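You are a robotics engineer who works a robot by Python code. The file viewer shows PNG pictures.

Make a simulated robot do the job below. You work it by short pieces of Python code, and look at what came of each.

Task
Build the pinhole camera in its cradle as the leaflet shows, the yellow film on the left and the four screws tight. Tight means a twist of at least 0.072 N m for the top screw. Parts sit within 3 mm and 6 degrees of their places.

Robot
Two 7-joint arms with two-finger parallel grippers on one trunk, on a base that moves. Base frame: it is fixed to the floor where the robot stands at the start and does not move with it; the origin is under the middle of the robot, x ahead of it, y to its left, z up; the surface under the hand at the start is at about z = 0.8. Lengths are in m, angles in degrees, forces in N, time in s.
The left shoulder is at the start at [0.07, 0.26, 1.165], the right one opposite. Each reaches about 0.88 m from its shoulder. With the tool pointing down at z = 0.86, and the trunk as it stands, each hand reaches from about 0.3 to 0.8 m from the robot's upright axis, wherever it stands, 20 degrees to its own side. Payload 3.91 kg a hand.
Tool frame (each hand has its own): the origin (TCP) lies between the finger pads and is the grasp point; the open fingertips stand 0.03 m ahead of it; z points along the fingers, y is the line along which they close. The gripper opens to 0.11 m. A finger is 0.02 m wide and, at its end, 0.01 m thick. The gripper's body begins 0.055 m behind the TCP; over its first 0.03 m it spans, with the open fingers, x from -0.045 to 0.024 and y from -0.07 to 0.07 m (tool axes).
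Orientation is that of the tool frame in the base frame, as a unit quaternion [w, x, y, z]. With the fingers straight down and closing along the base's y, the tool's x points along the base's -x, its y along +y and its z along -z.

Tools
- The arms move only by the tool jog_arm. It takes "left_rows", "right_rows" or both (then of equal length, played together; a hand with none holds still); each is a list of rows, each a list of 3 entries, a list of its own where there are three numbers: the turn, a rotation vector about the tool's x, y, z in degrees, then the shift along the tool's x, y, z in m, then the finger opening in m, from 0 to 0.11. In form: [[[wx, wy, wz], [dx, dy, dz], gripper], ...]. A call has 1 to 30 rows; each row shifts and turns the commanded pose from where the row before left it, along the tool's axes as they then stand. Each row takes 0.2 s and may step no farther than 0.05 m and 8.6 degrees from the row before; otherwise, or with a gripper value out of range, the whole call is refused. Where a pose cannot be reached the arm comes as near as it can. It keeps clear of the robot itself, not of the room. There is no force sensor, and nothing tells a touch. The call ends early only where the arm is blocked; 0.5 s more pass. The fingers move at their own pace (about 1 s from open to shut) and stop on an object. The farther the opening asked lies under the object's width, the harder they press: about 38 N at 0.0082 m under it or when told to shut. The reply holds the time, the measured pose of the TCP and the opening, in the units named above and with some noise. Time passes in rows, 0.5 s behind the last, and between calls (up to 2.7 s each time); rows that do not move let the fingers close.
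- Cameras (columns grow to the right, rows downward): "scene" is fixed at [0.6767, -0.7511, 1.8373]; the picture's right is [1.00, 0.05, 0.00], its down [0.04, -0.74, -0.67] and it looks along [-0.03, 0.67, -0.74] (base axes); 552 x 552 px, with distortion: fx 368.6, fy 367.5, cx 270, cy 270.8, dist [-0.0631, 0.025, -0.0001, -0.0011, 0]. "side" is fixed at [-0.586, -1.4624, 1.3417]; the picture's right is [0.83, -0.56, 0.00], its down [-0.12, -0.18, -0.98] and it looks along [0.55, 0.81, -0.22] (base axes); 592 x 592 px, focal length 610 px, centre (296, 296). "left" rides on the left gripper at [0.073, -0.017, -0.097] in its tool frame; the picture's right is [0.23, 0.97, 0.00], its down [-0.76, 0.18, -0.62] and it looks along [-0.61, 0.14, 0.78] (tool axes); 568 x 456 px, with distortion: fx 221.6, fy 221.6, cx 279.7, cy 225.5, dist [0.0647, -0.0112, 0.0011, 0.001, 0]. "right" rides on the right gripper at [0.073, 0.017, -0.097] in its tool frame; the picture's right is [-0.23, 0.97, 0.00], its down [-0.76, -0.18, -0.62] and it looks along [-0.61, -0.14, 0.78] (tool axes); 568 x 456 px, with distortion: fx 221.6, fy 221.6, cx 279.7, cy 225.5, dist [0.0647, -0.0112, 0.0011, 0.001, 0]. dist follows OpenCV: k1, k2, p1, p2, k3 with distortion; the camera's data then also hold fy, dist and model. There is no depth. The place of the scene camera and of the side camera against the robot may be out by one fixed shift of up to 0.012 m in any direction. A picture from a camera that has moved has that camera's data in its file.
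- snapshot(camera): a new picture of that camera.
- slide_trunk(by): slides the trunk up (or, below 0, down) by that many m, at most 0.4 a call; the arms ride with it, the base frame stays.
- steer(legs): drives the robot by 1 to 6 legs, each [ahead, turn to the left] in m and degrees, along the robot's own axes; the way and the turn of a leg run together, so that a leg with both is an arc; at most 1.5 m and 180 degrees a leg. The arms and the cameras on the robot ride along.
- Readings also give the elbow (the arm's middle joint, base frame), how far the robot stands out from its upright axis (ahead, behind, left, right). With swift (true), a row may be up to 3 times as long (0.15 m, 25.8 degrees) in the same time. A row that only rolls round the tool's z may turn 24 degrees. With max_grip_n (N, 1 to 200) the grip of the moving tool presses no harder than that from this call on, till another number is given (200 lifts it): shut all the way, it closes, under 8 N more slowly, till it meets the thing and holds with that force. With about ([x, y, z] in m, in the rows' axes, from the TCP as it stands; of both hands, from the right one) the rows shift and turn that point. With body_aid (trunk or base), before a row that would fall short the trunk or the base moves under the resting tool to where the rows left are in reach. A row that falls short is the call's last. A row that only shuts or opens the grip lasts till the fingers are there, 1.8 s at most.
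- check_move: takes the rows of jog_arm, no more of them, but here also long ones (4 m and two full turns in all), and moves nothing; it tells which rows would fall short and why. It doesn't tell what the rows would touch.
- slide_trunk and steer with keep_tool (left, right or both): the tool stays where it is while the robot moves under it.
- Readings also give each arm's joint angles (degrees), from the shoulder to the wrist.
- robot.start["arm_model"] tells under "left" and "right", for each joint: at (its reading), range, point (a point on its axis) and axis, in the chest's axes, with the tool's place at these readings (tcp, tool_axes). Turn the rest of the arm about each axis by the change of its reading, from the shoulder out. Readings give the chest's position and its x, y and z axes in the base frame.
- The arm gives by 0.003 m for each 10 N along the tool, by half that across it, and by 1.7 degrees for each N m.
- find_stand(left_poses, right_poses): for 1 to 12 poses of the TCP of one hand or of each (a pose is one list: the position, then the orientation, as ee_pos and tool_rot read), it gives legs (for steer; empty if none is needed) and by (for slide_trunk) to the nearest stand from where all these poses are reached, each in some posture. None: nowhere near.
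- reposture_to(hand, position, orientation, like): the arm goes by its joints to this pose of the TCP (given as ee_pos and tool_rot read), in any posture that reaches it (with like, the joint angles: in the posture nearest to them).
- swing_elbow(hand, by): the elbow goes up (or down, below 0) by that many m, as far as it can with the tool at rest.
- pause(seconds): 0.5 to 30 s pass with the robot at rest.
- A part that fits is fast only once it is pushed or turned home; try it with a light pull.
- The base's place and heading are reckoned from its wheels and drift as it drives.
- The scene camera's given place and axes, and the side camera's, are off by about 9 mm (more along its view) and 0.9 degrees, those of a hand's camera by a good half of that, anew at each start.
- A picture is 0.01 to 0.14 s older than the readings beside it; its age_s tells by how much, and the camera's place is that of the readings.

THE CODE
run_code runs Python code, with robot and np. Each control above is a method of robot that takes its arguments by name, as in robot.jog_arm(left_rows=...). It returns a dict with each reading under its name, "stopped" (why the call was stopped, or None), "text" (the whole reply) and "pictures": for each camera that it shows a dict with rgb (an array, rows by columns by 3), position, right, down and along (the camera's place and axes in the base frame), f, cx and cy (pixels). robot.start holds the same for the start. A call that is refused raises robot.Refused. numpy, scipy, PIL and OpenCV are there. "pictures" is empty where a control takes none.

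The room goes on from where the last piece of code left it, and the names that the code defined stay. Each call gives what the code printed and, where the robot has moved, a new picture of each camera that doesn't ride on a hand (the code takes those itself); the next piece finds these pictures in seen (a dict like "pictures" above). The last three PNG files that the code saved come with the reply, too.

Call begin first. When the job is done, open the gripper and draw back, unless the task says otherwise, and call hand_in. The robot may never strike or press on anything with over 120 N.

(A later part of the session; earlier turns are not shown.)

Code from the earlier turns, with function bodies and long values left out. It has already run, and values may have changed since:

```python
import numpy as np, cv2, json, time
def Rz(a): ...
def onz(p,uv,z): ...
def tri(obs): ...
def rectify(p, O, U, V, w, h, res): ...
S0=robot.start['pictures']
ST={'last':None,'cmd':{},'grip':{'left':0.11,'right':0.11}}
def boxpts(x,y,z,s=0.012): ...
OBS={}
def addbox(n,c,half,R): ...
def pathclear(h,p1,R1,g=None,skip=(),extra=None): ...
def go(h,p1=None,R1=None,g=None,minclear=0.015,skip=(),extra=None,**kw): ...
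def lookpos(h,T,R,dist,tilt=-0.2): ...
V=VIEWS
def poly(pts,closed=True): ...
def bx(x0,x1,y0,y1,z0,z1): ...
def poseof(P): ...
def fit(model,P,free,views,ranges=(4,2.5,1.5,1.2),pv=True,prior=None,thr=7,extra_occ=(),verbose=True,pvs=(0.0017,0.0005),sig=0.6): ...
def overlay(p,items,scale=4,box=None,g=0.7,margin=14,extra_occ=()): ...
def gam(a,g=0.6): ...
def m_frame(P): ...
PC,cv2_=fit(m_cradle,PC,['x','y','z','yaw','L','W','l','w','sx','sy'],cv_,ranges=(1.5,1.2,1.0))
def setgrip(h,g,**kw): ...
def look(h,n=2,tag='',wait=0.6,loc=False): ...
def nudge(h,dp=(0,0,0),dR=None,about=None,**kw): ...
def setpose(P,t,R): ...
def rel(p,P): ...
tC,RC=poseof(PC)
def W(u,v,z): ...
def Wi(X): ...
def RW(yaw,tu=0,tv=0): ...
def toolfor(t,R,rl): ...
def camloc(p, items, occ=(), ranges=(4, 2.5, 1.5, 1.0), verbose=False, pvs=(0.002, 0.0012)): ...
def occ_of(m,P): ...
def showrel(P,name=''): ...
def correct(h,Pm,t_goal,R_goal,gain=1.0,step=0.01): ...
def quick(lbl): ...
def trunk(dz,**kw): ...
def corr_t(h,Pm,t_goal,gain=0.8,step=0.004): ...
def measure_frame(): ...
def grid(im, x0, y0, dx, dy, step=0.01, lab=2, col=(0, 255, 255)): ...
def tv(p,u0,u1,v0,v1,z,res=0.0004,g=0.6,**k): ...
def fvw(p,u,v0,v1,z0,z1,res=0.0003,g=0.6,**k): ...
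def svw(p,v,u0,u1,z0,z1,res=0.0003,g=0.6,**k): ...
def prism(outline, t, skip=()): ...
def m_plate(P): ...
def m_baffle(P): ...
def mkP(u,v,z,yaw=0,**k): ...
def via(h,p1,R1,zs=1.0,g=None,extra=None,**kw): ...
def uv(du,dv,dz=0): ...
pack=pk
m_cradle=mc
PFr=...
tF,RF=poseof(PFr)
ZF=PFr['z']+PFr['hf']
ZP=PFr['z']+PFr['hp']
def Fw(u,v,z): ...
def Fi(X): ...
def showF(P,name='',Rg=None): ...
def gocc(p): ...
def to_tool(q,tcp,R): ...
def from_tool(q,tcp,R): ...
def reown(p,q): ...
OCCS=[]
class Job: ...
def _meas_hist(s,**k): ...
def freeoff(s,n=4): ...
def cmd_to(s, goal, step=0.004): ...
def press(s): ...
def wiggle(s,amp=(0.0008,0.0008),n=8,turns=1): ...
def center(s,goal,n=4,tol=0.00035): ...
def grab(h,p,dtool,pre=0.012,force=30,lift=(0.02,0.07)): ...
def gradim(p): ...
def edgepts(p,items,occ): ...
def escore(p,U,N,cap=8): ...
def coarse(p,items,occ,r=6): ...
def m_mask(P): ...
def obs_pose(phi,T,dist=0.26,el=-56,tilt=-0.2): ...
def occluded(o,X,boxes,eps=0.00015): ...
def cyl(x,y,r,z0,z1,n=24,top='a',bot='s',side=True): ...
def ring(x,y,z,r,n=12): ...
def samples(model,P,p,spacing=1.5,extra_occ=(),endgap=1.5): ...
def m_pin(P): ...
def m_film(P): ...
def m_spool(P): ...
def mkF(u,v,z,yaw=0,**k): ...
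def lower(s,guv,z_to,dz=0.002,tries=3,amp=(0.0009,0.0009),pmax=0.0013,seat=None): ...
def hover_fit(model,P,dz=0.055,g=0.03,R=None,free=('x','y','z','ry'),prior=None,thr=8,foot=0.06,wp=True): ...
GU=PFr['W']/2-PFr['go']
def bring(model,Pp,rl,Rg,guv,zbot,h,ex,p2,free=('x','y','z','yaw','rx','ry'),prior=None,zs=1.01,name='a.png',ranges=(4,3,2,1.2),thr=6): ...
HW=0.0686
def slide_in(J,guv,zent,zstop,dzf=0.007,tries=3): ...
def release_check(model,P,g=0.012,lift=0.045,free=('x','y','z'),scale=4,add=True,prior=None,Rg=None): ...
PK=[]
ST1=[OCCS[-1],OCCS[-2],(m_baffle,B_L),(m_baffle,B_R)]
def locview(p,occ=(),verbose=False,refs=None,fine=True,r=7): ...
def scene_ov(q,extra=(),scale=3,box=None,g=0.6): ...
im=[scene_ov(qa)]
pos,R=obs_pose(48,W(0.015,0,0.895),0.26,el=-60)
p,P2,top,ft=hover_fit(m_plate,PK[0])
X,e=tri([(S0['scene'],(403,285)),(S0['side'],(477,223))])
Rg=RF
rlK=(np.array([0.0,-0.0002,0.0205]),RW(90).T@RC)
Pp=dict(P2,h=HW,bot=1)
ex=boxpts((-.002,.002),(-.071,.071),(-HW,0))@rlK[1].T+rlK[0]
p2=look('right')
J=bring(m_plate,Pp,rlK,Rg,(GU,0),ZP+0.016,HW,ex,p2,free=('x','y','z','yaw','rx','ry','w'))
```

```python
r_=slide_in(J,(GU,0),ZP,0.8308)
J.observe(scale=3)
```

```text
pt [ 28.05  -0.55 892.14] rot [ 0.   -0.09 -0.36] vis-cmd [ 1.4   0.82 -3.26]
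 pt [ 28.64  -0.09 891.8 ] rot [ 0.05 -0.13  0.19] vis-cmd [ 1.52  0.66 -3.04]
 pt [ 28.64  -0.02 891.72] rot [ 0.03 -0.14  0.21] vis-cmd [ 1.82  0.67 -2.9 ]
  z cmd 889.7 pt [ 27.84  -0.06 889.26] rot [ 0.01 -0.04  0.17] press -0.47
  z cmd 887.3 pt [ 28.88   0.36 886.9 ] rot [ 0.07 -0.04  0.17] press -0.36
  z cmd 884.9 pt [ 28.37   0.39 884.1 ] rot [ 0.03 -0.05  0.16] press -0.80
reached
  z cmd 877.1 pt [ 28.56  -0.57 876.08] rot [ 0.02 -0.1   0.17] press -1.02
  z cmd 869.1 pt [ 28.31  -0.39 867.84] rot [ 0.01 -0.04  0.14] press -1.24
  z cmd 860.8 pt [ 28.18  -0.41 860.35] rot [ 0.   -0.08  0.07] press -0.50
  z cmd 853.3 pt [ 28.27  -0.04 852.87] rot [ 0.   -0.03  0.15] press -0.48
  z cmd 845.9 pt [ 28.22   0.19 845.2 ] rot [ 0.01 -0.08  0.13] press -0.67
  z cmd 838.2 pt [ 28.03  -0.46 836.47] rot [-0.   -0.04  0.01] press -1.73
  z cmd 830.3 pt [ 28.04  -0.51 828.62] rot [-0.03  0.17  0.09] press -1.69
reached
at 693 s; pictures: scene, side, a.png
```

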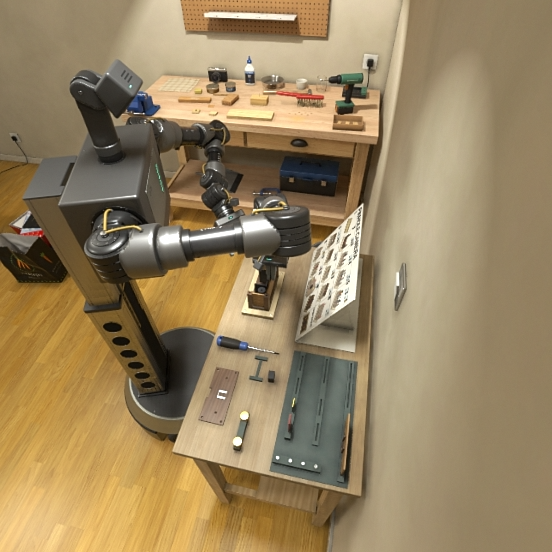

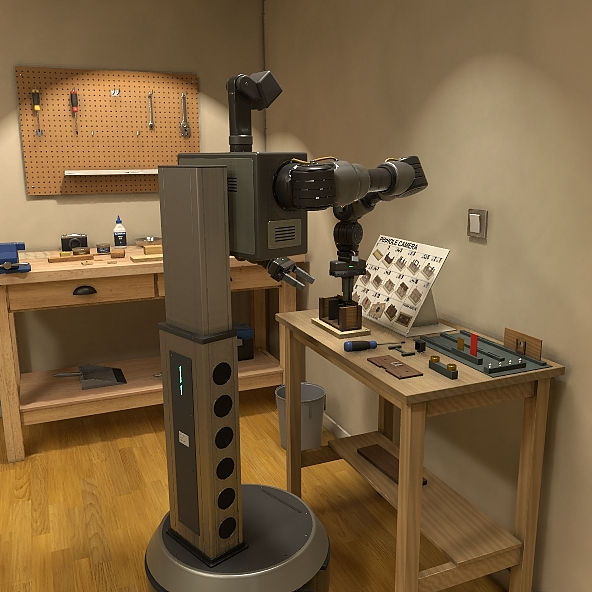

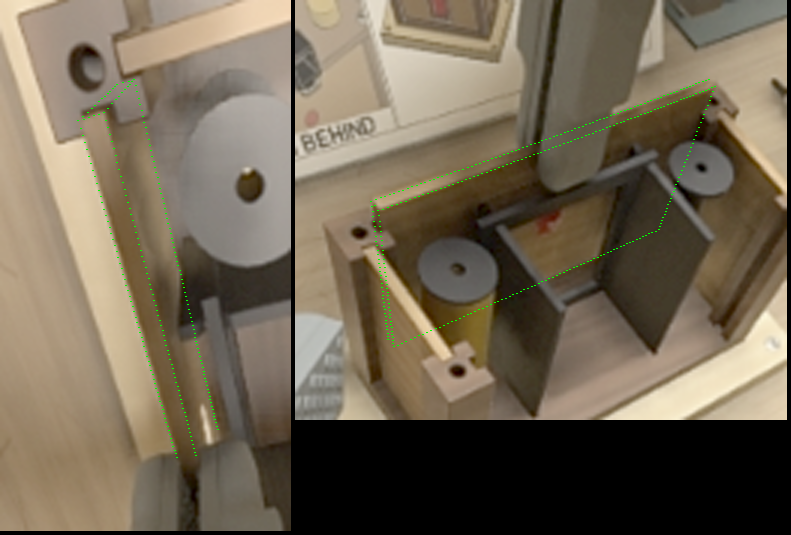

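```python
WB,im=release_check(m_plate,mkF(GU,0,ZF+HW,0,t=0.004,w=0.141,h=HW,bot=1),free=('x','y','z','rx'),scale=3)
ST1.append(OCCS[-1])
p,P2,top,ft=hover_fit(m_plate,PK[1])
pack(im+[overlay(p,[(m_plate,P2)],4,box=(200,20,380,250))],'a.png')
```

```text
fit n [126, 148] med px 0.082
  x=635.63(0.07)  y=61.00(0.21)  z=888.27(0.11)  rx=0.03(0.10)
 F u,v,z mm [ 28.26   0.27 888.27] rot [ 0.03 -0.   -0.  ]
Traceback (most recent call last):
  File "code88", line 4, in <module>
    p,P2,top,ft=hover_fit(m_plate,PK[1])
                ~~~~~~~~~^^^^^^^^^^^^^^^
  File "code76", line 8, in hover_fit
    via('right',t+[0,0,dz],R,0.98,g=g,minclear=0.003)
    ~~~^^^^^^^^^^^^^^^^^^^^^^^^^^^^^^^^^^^^^^^^^^^^^^
  File "code40", line 16, in via
    go(h,[p1[0],p1[1],max(zs,p1[2])],R1,g,quiet=True,extra=extra)
    ~~^^^^^^^^^^^^^^^^^^^^^^^^^^^^^^^^^^^^^^^^^^^^^^^^^^^^^^^^^^^
RuntimeError: clearance (0.012675509482161285, 'wall') to [ 0.8462 -0.455   0.98  ]
at 700 s; pictures: scene, side
```

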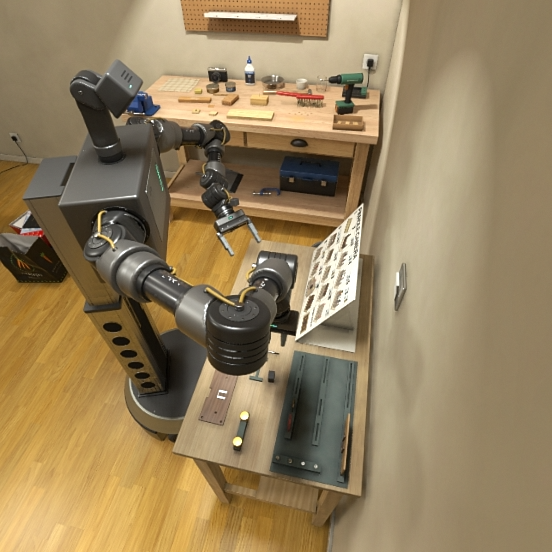

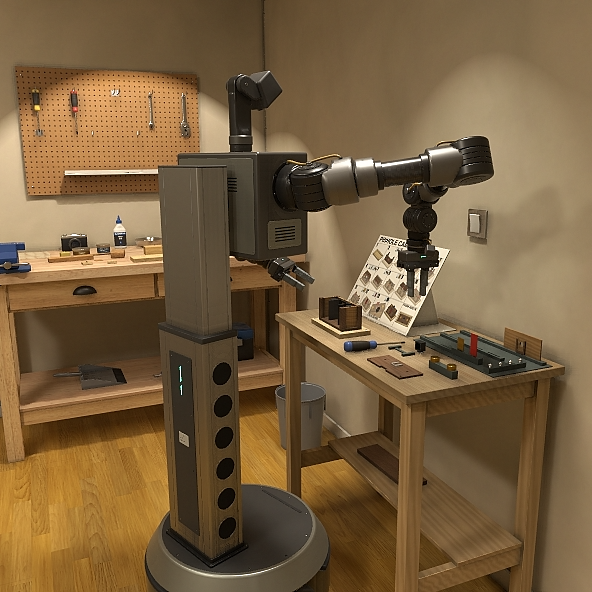

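```python
go('right',W(0.27,-0.47,0.975),quiet=True)
t,_=poseof(PK[1]); go('right',t+[0,0,0.06],minclear=0.008,step=0.015)
p=look('right'); gradim(p); P=PK[1]
sh=coarse(p,[(m_plate,P)],[],r=7); P2=setpose(P,t+sh,poseof(P)[1])
P2,_=fit(m_plate,P2,['x','y','z','ry'],[p],pv=False,thr=8,ranges=(3,2,1.5,1),prior=dict(z=0.002,ry=1))
t,R=poseof(P2); top=rel(p,P2)[0]; ft=p['R'].T@(t+R@[0,0,-0.06]-p['tcp']); print(top*1000,ft*1000)
pack(im+[overlay(p,[(m_plate,P2)],4,box=(200,20,380,250))],'a.png')
```

```text
right t 704.2 pos [ 0.8455 -0.4534  0.9271] err mm [-0.7  1.6 -2.4] rot err [0.19 0.31 0.22] open 0.0297 J [93.7, 50.0, -123.8, 53.1, -65.9, 20.3, 27.0] stop None
fit n [246] med px 0.119
  x=844.00(0.10)  y=-454.48(0.22)  z=868.57(0.84)  ry=-0.30(0.38)
[ 2.1042  2.1374 57.3718] [  2.1993   1.5283 117.3686]
at 705 s; pictures: scene, side, a.png
```

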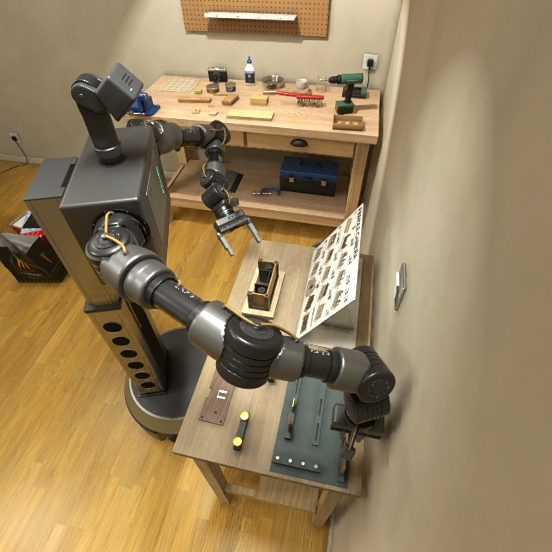

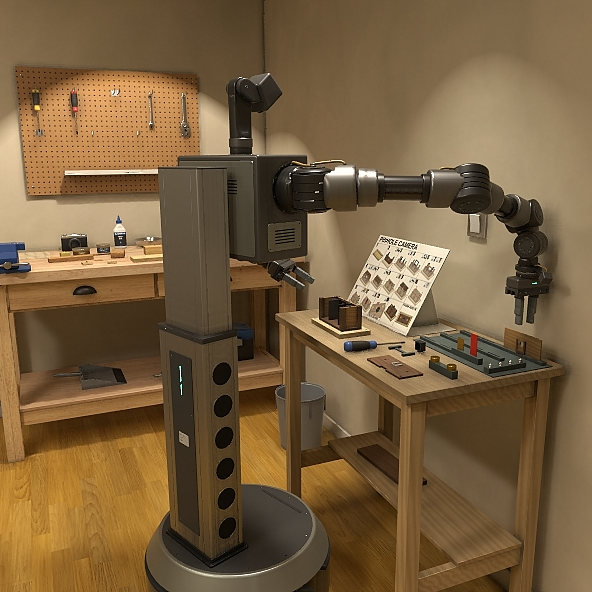

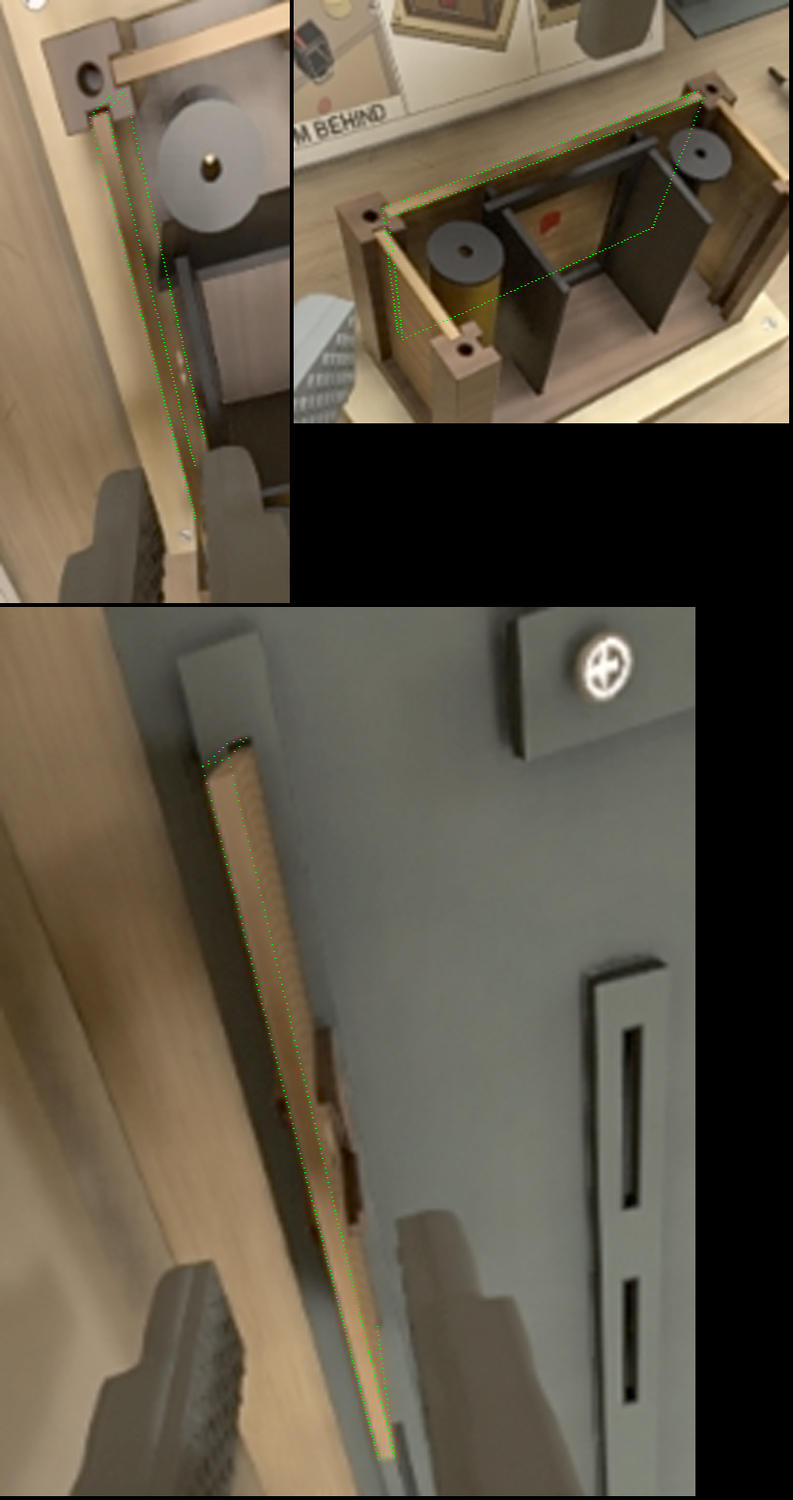

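```python
a,p2=grab('right',p,(top[0]-0.0005,ft[1]+0.0002,top[2]-0.0205),force=38,lift=(0.02,0.03))
nudge('right',uv(-0.03,0,0.05),step=0.03); p2=look('right')
Pp=dict(P2,h=HW,bot=1,w=0.1408); rlK=(np.array([0.0,-0.0002,0.0215]),RW(90).T@RC)
go('right',W(0.08,-0.28,1.01),quiet=True,extra=ex)
go('right',W(0.02,-0.12,1.01),RW(180),quiet=True,extra=ex)
go('right',W(0.0,0.0,1.01),RW(250),quiet=True,extra=ex)
go('right',W(0.0,0.0,0.998),quiet=True,extra=ex,skip=('frame',))
J=Job('right',m_plate,Pp,rlK,RF@Rz(160)); J.pt=np.array([0,0,-HW]); J.meas()
J.observe(['x','y','z','yaw','rx','ry'],extra=[p2],prior=dict(x=0.002,y=0.002,z=0.002,yaw=0.3,rx=0.7,ry=0.5),ranges=(4,3,2,1.2),name=None,thr=6)
BK=[to_tool(J.qb,*poseof(J.Pm))]
pack([overlay(J.qb,[(m_plate,J.Pm)],5,margin=10)],'a.png')
```

```text
opening 0.0026 0.0026
 pt [  0.68   2.61 904.25] rot [ 0.41  0.9  -0.28] vis-cmd [ 2.72  1.26 -3.67]
fit n [182, 307, 178] med px 0.176
  x=609.83(0.04)  y=67.65(0.06)  z=973.48(0.04)  yaw=149.52(0.05)  rx=-0.15(0.05)  ry=-0.86(0.05)
refit pt [  0.78   2.71 904.89] rot [ 0.44  0.75 -0.15] in tool [ 0.04 -0.3  20.86]
at 722 s; pictures: scene, side, a.png
```

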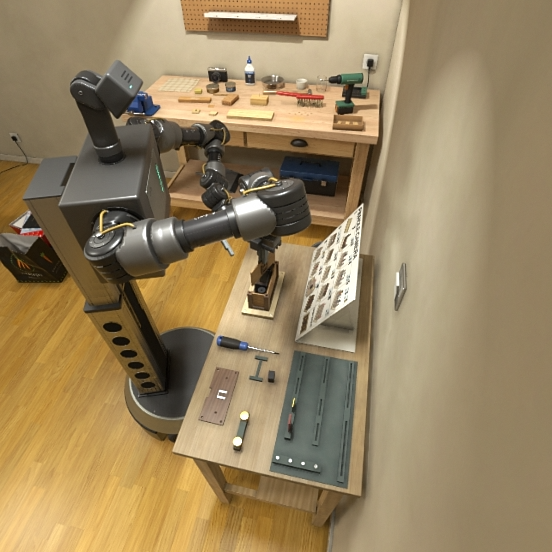

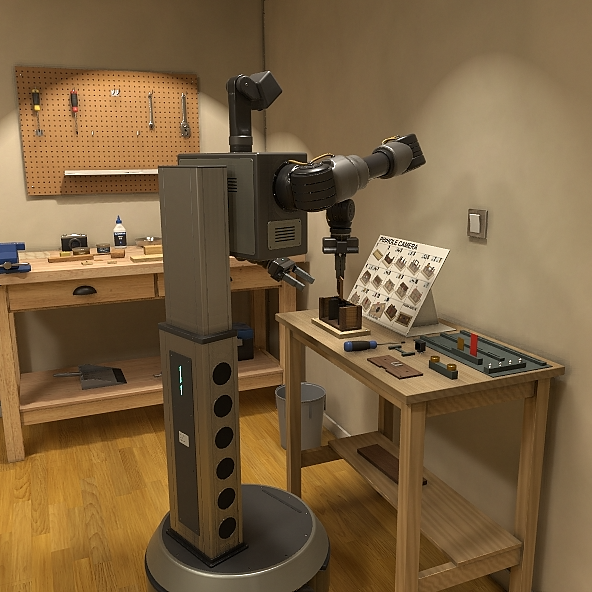

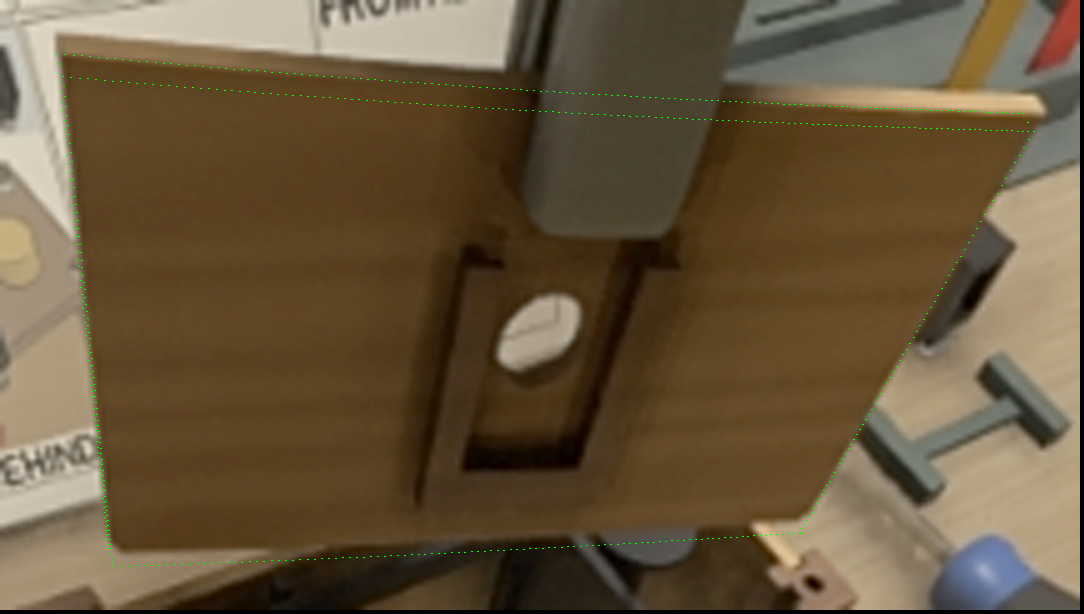

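```python
def pocket(s,x0,P,k=''):
    yo,yg,yl,d,dg,zt,zb,zo=[P[n+k] for n in('yo','yg','yl','d','dg','zt','zb','zo')]
    X=s*(x0+d); Xg=s*(x0+dg); X0=s*x0
    E=poly([(X,yo,-zt),(X,yl,-zt),(X,yl,-zb),(X,-yl,-zb),(X,-yl,-zt),(X,-yo,-zt),(X,-yo,-zo),(X,yo,-zo)]); B=[bx(X0,X,-yo,yo,-zo,-zb)]
    for q in(1,-1):
        E+=poly([(X,q*yo,-zt),(X0,q*yo,-zt),(X0,q*yg,-zt),(Xg,q*yg,-zt),(Xg,q*yl,-zt),(X,q*yl,-zt)],False)
        E+=poly([(X0,q*yo,-zt),(X0,q*yo,-zo),(X,q*yo,-zo)],False)
        B+=[bx(X0,X,q*yg,q*yo,-zo,-zt),bx(Xg,X,q*yl,q*yo,-zo,-zt)]
    return E,B
def m_front(P):
    E,B=m_plate(P); e,b=pocket(1,P['t']/2,P,'B'); E=E+e; B=B+b
    e,b=pocket(-1,P['t']/2,P,'F'); E=E+e; B=B+b
    for s in(1,-1): E+=poly([(s*P['t']/2,P['hr']*np.cos(a),-P['hz']+P['hr']*np.sin(a)) for a in np.arange(14)*2*np.pi/14])
    return E,B
def free_fit(model,P,q,occ=()):
    gradim(q); t,R=poseof(P); sh=coarse(q,[(model,P)],list(occ),r=7); P=setpose(P,t+sh,R)
    return fit(model,P,['x','y','z','yaw','rx','ry'],[q],pv=False,extra_occ=occ,ranges=(2.5,1.5,1),prior=dict(x=0.002,y=0.002,z=0.002,yaw=0.5,rx=0.5,ry=0.5),thr=5)[0]
P1=free_fit(m_plate,J.Pm,J.qb,[gocc(J.q)]); BK=[to_tool(J.qb,*poseof(P1))]
go('right',W(0.0,0.0,1.0),RW(205),quiet=True,extra=ex,skip=('frame',))
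J.Rg=RF@Rz(115); J.off=None; J.meas(); J.observe(name=None)
P1=free_fit(m_plate,J.Pm,J.qb,[gocc(J.q)]); BK.append(to_tool(J.qb,*poseof(P1)))
def lview(q,x,y0,y1,z0,z1,res=0.00012,g=0.5):
    im=rectify(q,np.array([x,y0,z1]),[0,1,0],[0,0,-1],y1-y0,z1-z0,res).astype(float)
    im=(np.clip(im/np.percentile(im,88),0,1)**0.8*255).astype(np.uint8)
    return grid(im,y0,z1,res,-res,0.005,2)
pack([lview(q,x,-0.03,0.03,-0.068,0.0) for q in BK for x in(0.002,0.005,0.008)],'a.png',1600)
```

```text
fit n [454] med px 0.17
  x=610.05(0.24)  y=67.71(0.17)  z=975.48(0.16)  yaw=149.22(0.14)  rx=0.06(0.08)  ry=-0.39(0.14)
 pt [  1.33   1.02 908.47] rot [0.25 0.34 0.11] vis-cmd [ 2.44 -0.33 -2.08]
fit n [312] med px 0.083
  x=609.02(0.09)  y=66.69(0.37)  z=977.90(0.17)  yaw=104.79(0.20)  rx=0.08(0.12)  ry=-0.02(0.18)
at 725 s; pictures: scene, side, a.png
```

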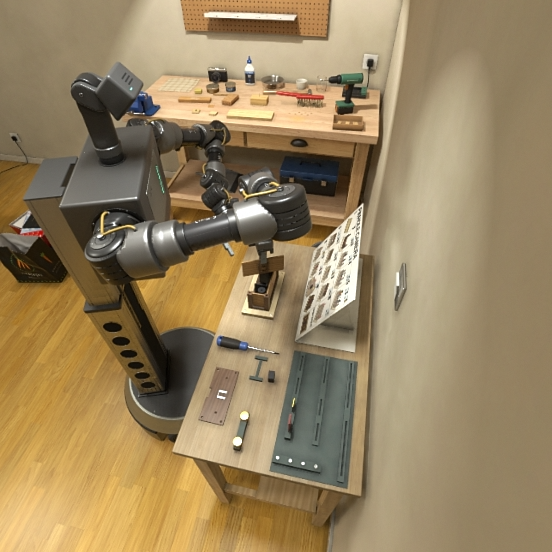

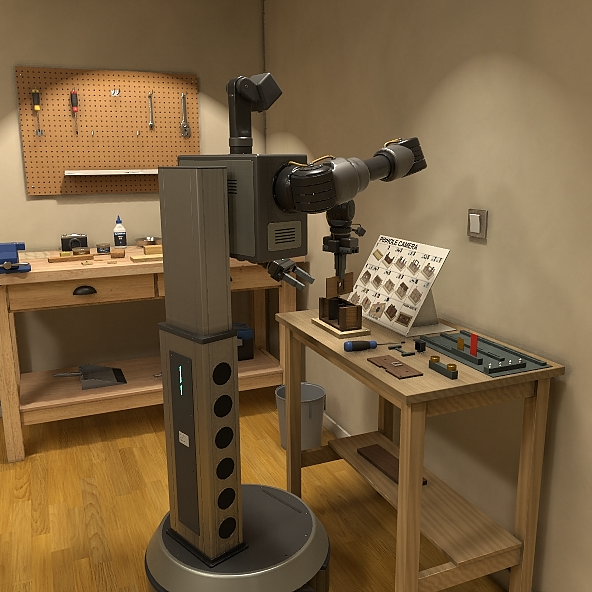

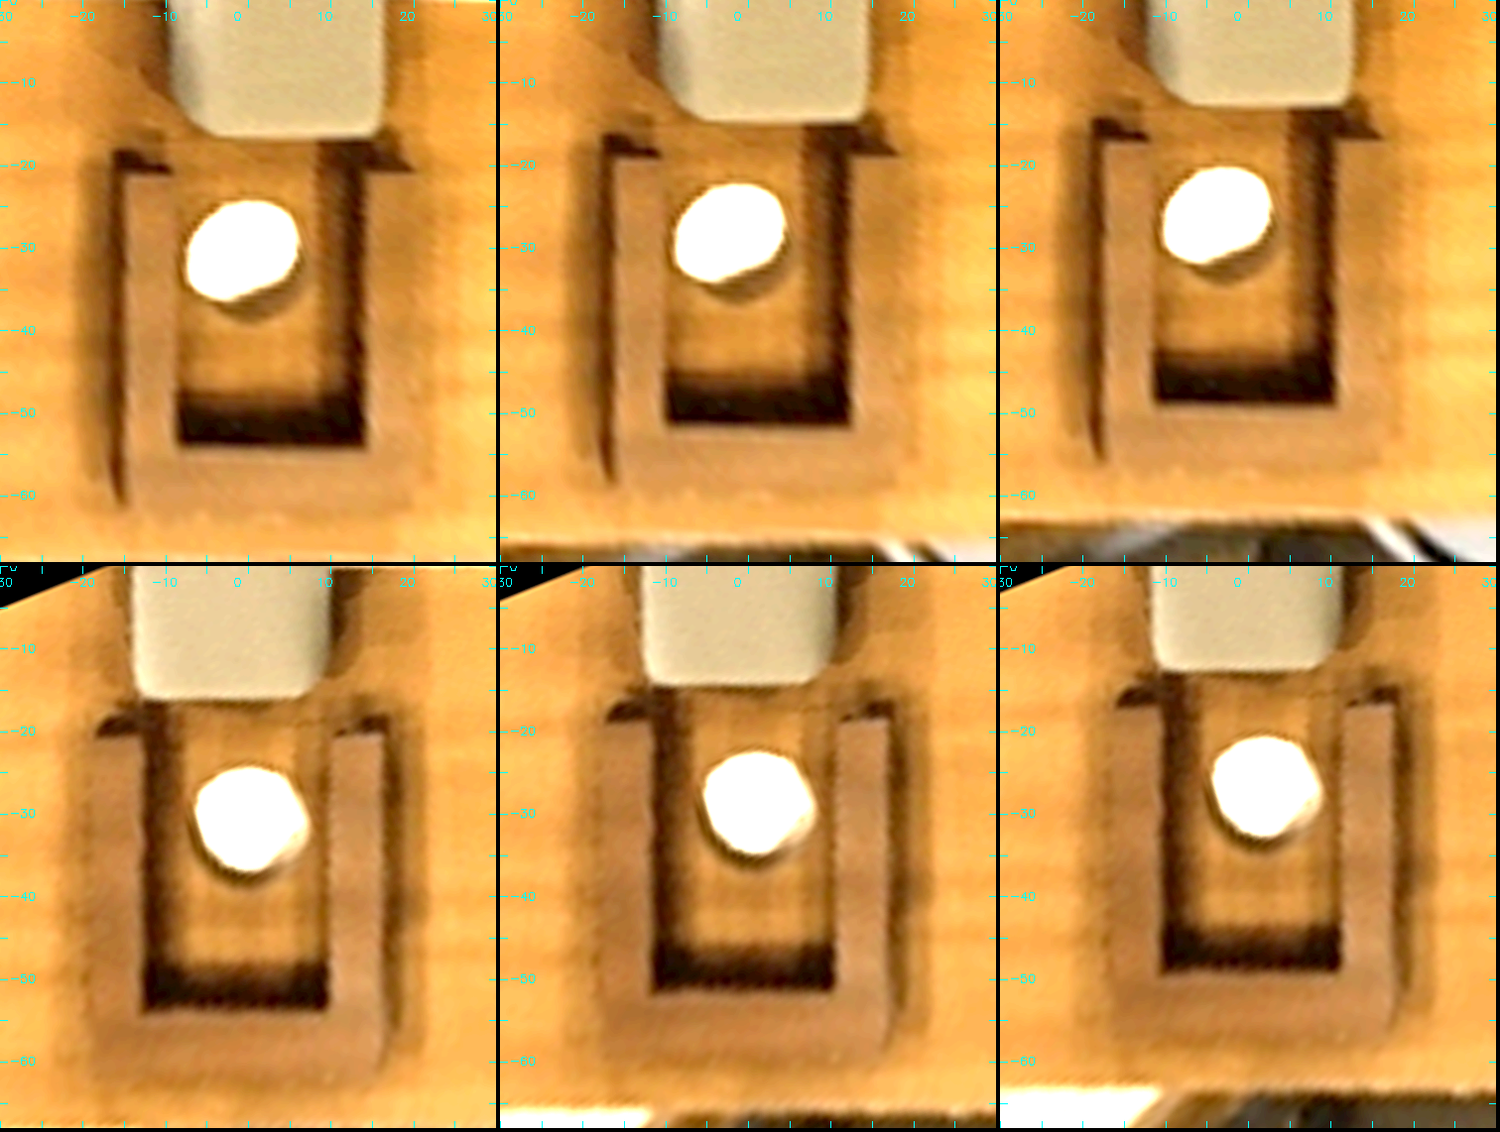

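```python
Rg=RF; rlK=(np.array([0.0,-0.0002,0.021]),RW(90).T@RC)
tt,Rt=toolfor(Fw(-GU,0,ZP+0.018+HW),Rg,rlK)
go('right',[tt[0],tt[1],1.003],Rt,quiet=True,extra=ex,skip=('frame',))
go('right',tt,Rt,quiet=True,extra=ex,skip=('frame',))
J=Job('right',m_plate,Pp,rlK,Rg); J.pt=np.array([0,0,-HW]); J.meas()
J.observe(['x','y','z','yaw','rx','ry'],extra=[p2],prior=dict(x=0.001,y=0.002,z=0.001,yaw=0.3,rx=0.7,ry=0.5),ranges=(3,2,1.2),name=None,thr=6)
P1=free_fit(m_plate,J.Pm,J.qb,[gocc(J.q)]); FK=[to_tool(J.qb,*poseof(P1))]; showF(P1); showF(J.Pm)
def lviewF(q,x,y0,y1,z0,z1,res=0.00012):
    im=rectify(q,np.array([x,y1,z1]),[0,-1,0],[0,0,-1],y1-y0,z1-z0,res).astype(float)
    im=(np.clip(im/np.percentile(im,88),0,1)**0.8*255).astype(np.uint8)
    return grid(im,y1,z1,-res,-res,0.005,2)
pack([scene_ov(J.q,[(m_plate,J.Pm)],2.5),scene_ov(J.qb,[(m_plate,J.Pm)],3)]+[lviewF(FK[0],x,-0.03,0.03,-0.068,0) for x in(-0.002,-0.0073)],'a.png')
```

```text
pt [-27.78   0.73 903.08] rot [ 0.84  0.59 -0.27] vis-cmd [ 1.46 -0.59 -3.51]
fit n [189, 291, 182] med px 0.177
  x=580.98(0.05)  y=70.47(0.06)  z=973.18(0.09)  yaw=-10.48(0.05)  rx=0.25(0.08)  ry=0.63(0.04)
refit pt [-27.96   0.1  904.58] rot [ 0.25  0.63 -0.15] in tool [-0.1  -0.06 19.5 ]
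fit n [306] med px 0.088
  x=580.33(0.23)  y=71.14(0.27)  z=973.96(0.27)  yaw=-10.30(0.10)  rx=0.35(0.10)  ry=0.43(0.11)
 F u,v,z mm [-27.96   0.34 973.96] rot [0.35 0.43 0.03]
 F u,v,z mm [-27.2   -0.2  973.18] rot [ 0.25  0.63 -0.15]
at 729 s; pictures: scene, side, a.png
```

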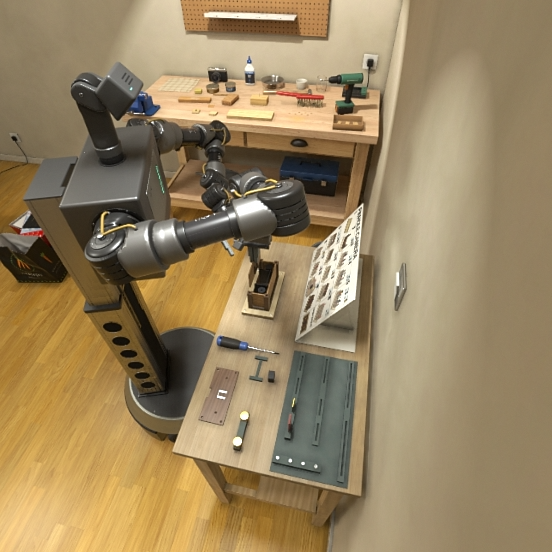

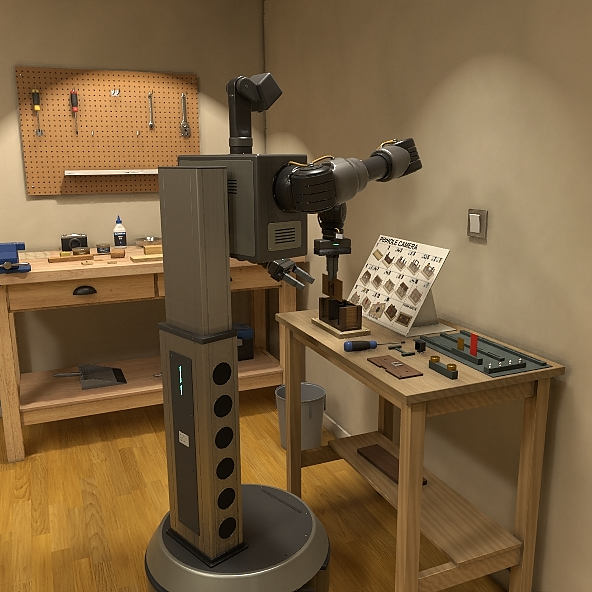

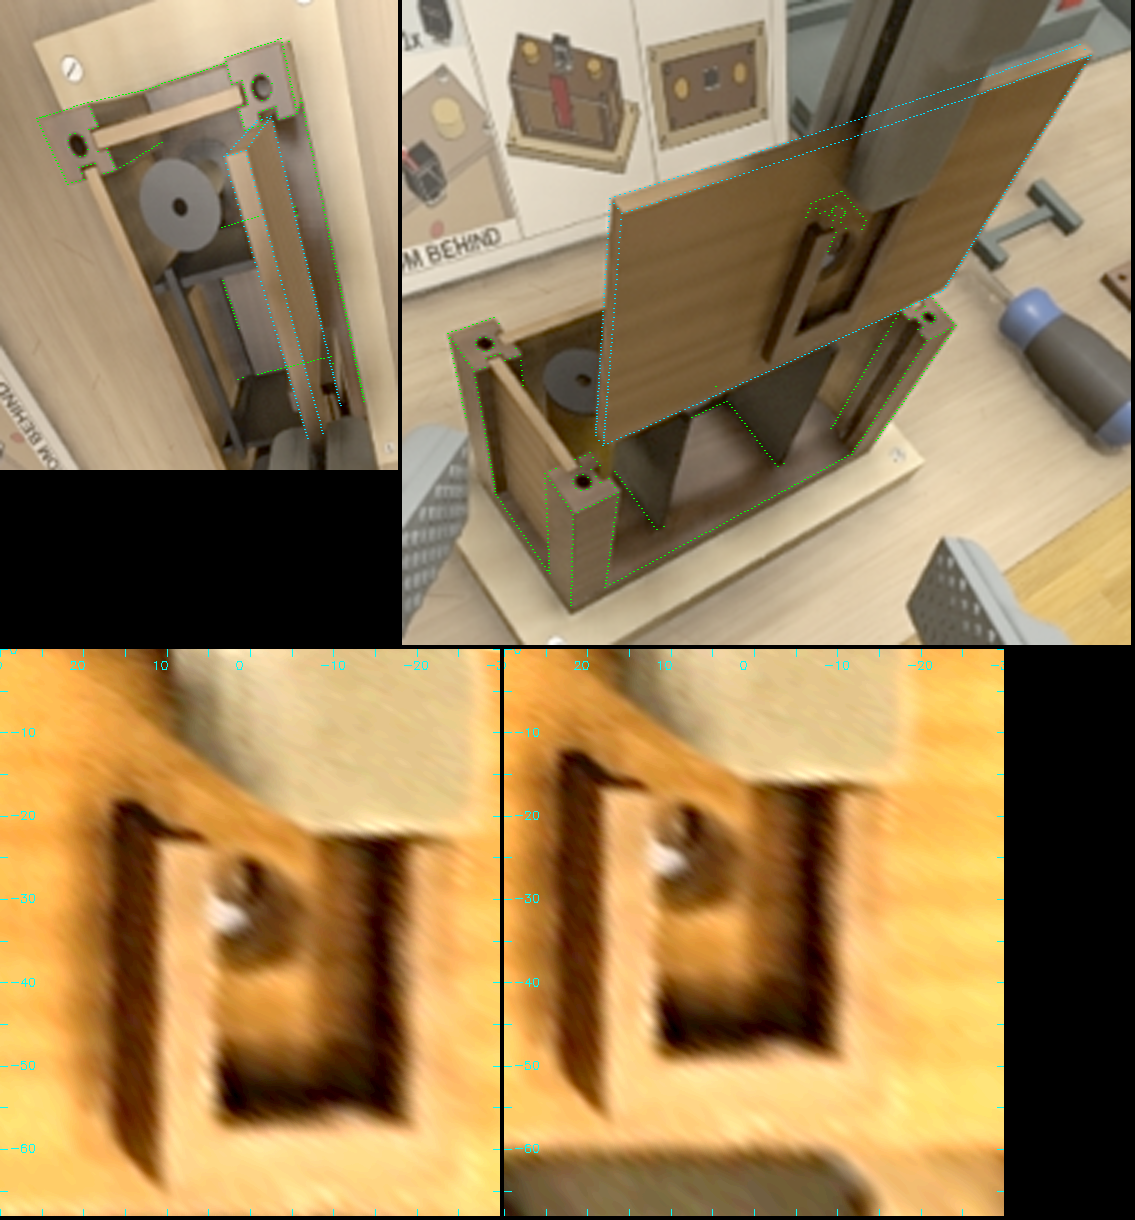

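```python
r_=slide_in(J,(-GU,0),ZP,0.826)
assert r_=='reached'
J.o0[2]=np.mean([h[2] for h in J.hist[-3:]])
r_=lower(J,(-GU,0),0.816,dz=0.002,seat=0.821,tries=0); print(r_)
J.observe(scale=3)
```

```text
pt [-28.09   0.23 891.75] rot [-0.38  0.1  -0.1 ] vis-cmd [ 1.84  0.22 -3.35]
 pt [-27.91  -0.1  891.38] rot [ 0.12  0.19 -0.14] vis-cmd [ 2.54 -0.06 -3.55]
 pt [-28.5    0.01 891.82] rot [ 0.13  0.18 -0.12] vis-cmd [ 2.34 -0.07 -3.31]
  z cmd 889.8 pt [-28.36   0.29 889.91] rot [ 0.1   0.22 -0.14] press 0.09
  z cmd 887.8 pt [-28.24   0.58 887.34] rot [ 0.07  0.21 -0.14] press -0.48
  z cmd 885.3 pt [-27.8   -0.26 885.23] rot [ 0.13  0.17 -0.12] press -0.11
  z cmd 883.2 pt [-27.8   -0.03 884.05] rot [ 0.13  0.16 -0.12] press 0.81
reached
  z cmd 877.0 pt [-28.38  -0.08 877.72] rot [-0.64  0.24 -0.2 ] press 0.67
  z cmd 870.2 pt [-28.49   0.2  871.81] rot [0.3  0.2  0.01] press 1.59
  z cmd 864.3 pt [-28.58  -0.67 864.59] rot [0.52 0.23 0.05] press 0.27
  z cmd 857.3 pt [-28.96  -0.94 857.94] rot [-0.66  0.16 -0.19] press 0.64
  z cmd 850.4 pt [-28.81  -0.15 852.18] rot [-0.7   0.16 -0.2 ] press 1.73
  z cmd 844.7 pt [-29.28  -0.19 845.77] rot [-0.75  0.18 -0.11] press 1.09
  z cmd 838.3 pt [-28.71  -0.16 839.48] rot [-0.66  0.17 -0.19] press 1.22
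  z cmd 832.0 pt [-29.06  -0.2  833.34] rot [-0.67  0.21 -0.18] press 1.36
  z cmd 825.8 pt [-29.43  -0.19 827.87] rot [-0.64  0.26 -0.15] press 2.03
  z cmd 825.5 pt [-29.29  -0.19 827.19] rot [-0.64  0.17 -0.16] press 1.69
reached
  z cmd 825.2 pt [-29.33  -0.17 825.16] rot [-0.6   0.26 -0.19] press -0.02
  z cmd 823.2 pt [-29.38  -0.2  822.22] rot [-0.61  0.31 -0.2 ] press -0.95
  z cmd 820.2 pt [-29.45  -0.33 821.3 ] rot [-0.61  0.26 -0.14] press 1.08
  z cmd 818.8 pt [-29.38  -0.33 821.29] rot [-0.61  0.25 -0.15] press 2.49
blocked
at 754 s; pictures: scene, side, a.png
```

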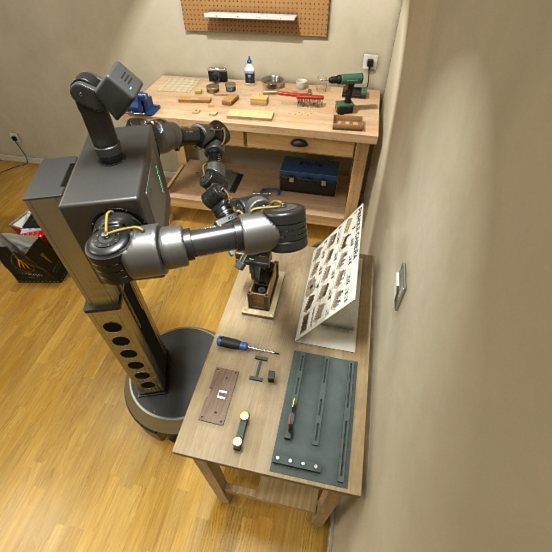

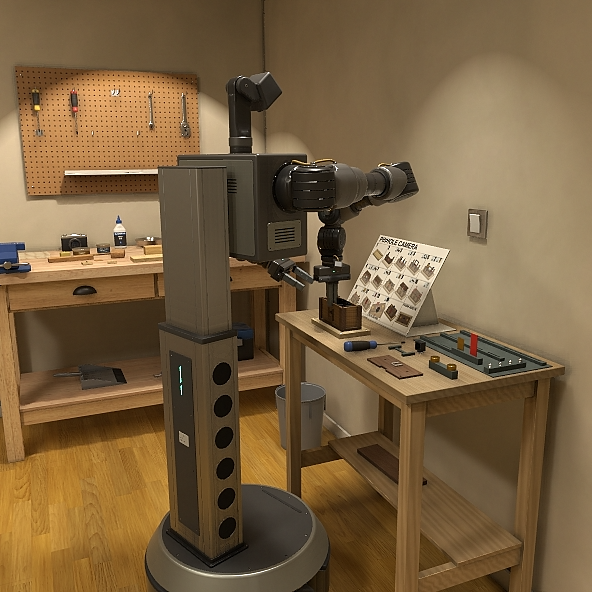

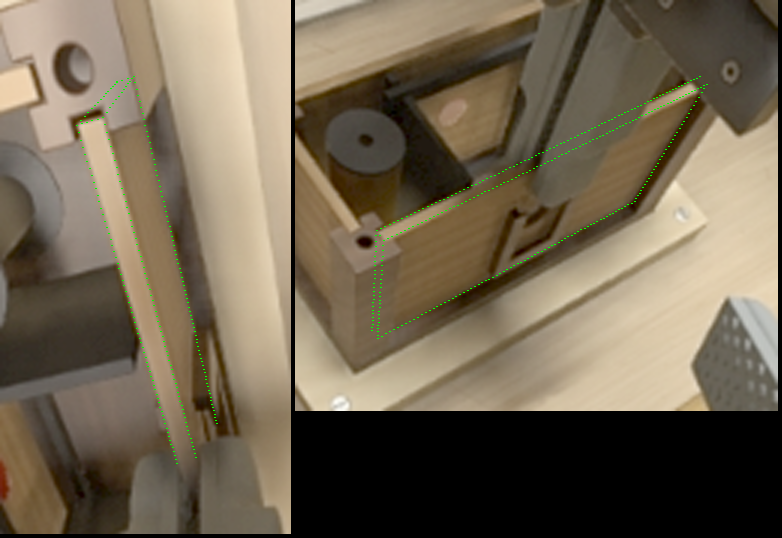

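```python
cmd_to(J,[-GU,0,0.8215])
PFW=mkF(-GU,0,ZF+HW,0,t=0.004,w=0.1408,h=HW,bot=1)
WF,im=release_check(m_plate,PFW,free=('x','y','z','rx'),scale=3)
def refit_frame(views,occ=()):
    global PFr,tF,RF
    ocA=[occ_of(*o) for o in OCCS]+list(occ); qs=[]
    for p in views:
        q=locview(p,occ,fine=False); q=camloc(q,[(m_cradle,PC)],ocA+[occ_of(m_frame,PFr)],ranges=(1.5,1.0),pvs=(0.002,0.002)); qs.append(q)
    P,qs=fit(m_frame,PFr,['x','y','yaw'],qs,pv=True,pvs=(0.0007,0.0003),ranges=(2,1.5,1),extra_occ=ocA+[occ_of(m_cradle,PC)]); showrel(PFr,'old'); showrel(P,'new'); return P,qs
TV=[V[-2],V[-1]]
setgrip('right',0.06)
for yaw,T in((90,Fw(0,0.0,0.87)),(180,Fw(0,0,0.87)),(270,Fw(0,0,0.87))):
    R=RW(yaw); pos=lookpos('right',T,R,0.215,-0.25); go('right',pos,R,quiet=True); TV.append(look('right'))
Pn,qs=refit_frame(TV)
pack([overlay(q,[(m_frame,Pn)],4,extra_occ=[occ_of(*o) for o in OCCS]) for q in qs[2:]],'a.png')
```

```text
fit n [135, 116] med px 0.096
  x=579.93(0.07)  y=71.37(0.19)  z=888.46(0.19)  rx=0.10(0.16)
 F u,v,z mm [-28.4    0.49 888.46] rot [ 0.1 -0.   0. ]
fit n [296, 318, 163, 383, 218] med px 0.253
  x=607.54(0.15)  y=66.91(0.15)  yaw=-10.19(0.03)
old u,v,z mm [  0.44  -0.63 803.67] rot [ 0.    0.   -0.13]
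new u,v,z mm [  0.01   0.42 803.67] rot [0.   0.   0.01]
at 767 s; pictures: scene, side, a.png
```

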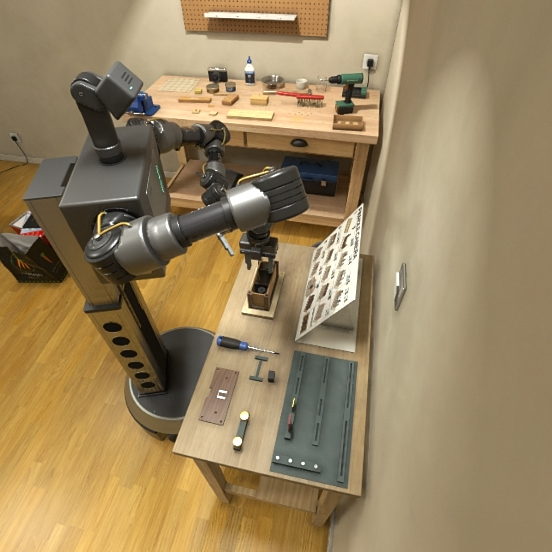

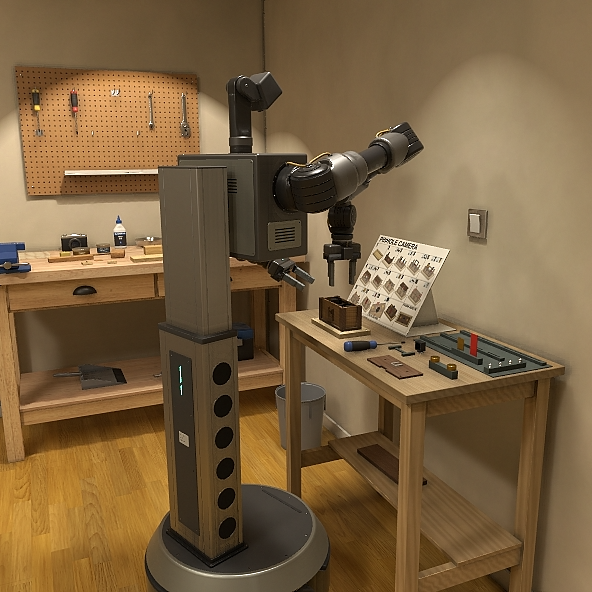

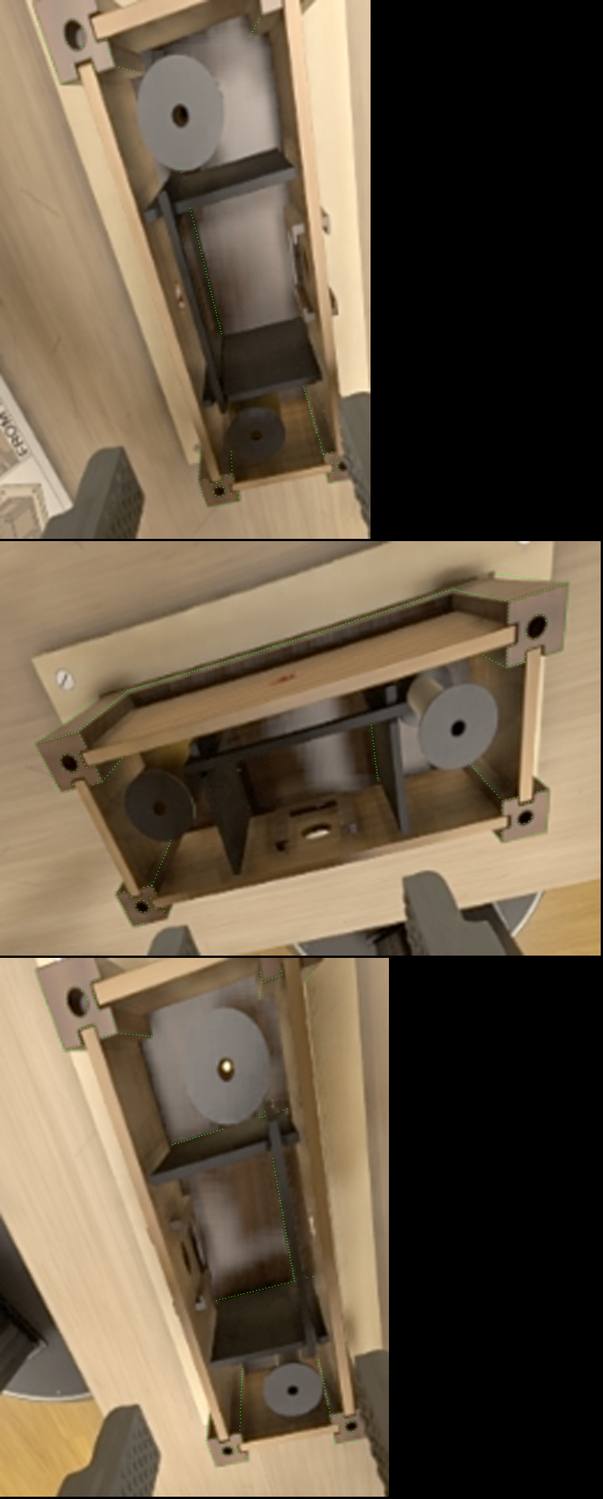

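```python
def update_frame(Pn):
    global tF,RF
    t0,R0=poseof(PFr); t1,R1=poseof(Pn); dR=R1@R0.T
    for m,P in OCCS:
        t,R=poseof(P); P.update(setpose(P,t1+dR@(t-t0),dR@R))
    PFr.update(Pn); tF,RF=poseof(PFr)
update_frame(Pn); ST1.append(OCCS[-1])
for k in(-4,-3,-2,-1):
    m,P=OCCS[k]; oc=[occ_of(m_frame,PFr)]+[occ_of(*o) for o in OCCS if o[1] is not P]
    Pq,_=fit(m,dict(P,bot=0),['x','y','z'],qs[2:],pv=False,extra_occ=oc,ranges=(2,1.5,1),verbose=False,prior=dict(x=0.0005,y=0.0005,z=0.0005)); showF(Pq); P.update(Pq)
pos,R=obs_pose(35,W(0.0,0.02,0.89),0.29,el=-60); go('left',pos,R,quiet=True)
go('right',Fw(-0.088,0,0.97),RW(180),g=0.05,quiet=True)
CV2=[]
for u_,v_,z_ in((-0.083,-0.017,0.885),(-0.118,-0.017,0.885)):
    go('right',Fw(u_,v_,z_),quiet=True,step=0.02,minclear=0.012); CV2.append(locview(look('right',n=4)))
def ftv(q,u0,u1,v0,v1,z,res=0.0001,g=0.6):
    return grid(gam(rectify(q,Fw(u1,v1,z),-RF[:,1],-RF[:,0],v1-v0,u1-u0,res),g),v1,u1,-res,-res,0.002,5)
pack([ftv(q,-0.045,-0.012,-0.03,0.03,0.871,0.00005) for q in CV2],'a.png')
```

```text
F u,v,z mm [ -0.55  76.41 888.45] rot [ 0.  0. 90.]
 F u,v,z mm [ -0.11 -76.02 888.27] rot [ 0.  0. 90.]
 F u,v,z mm [ 28.33   0.39 888.66] rot [ 0.03  0.   -0.  ]
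 F u,v,z mm [-28.24   0.46 888.79] rot [ 0.1 -0.  -0. ]
at 775 s; pictures: scene, side, a.png
```

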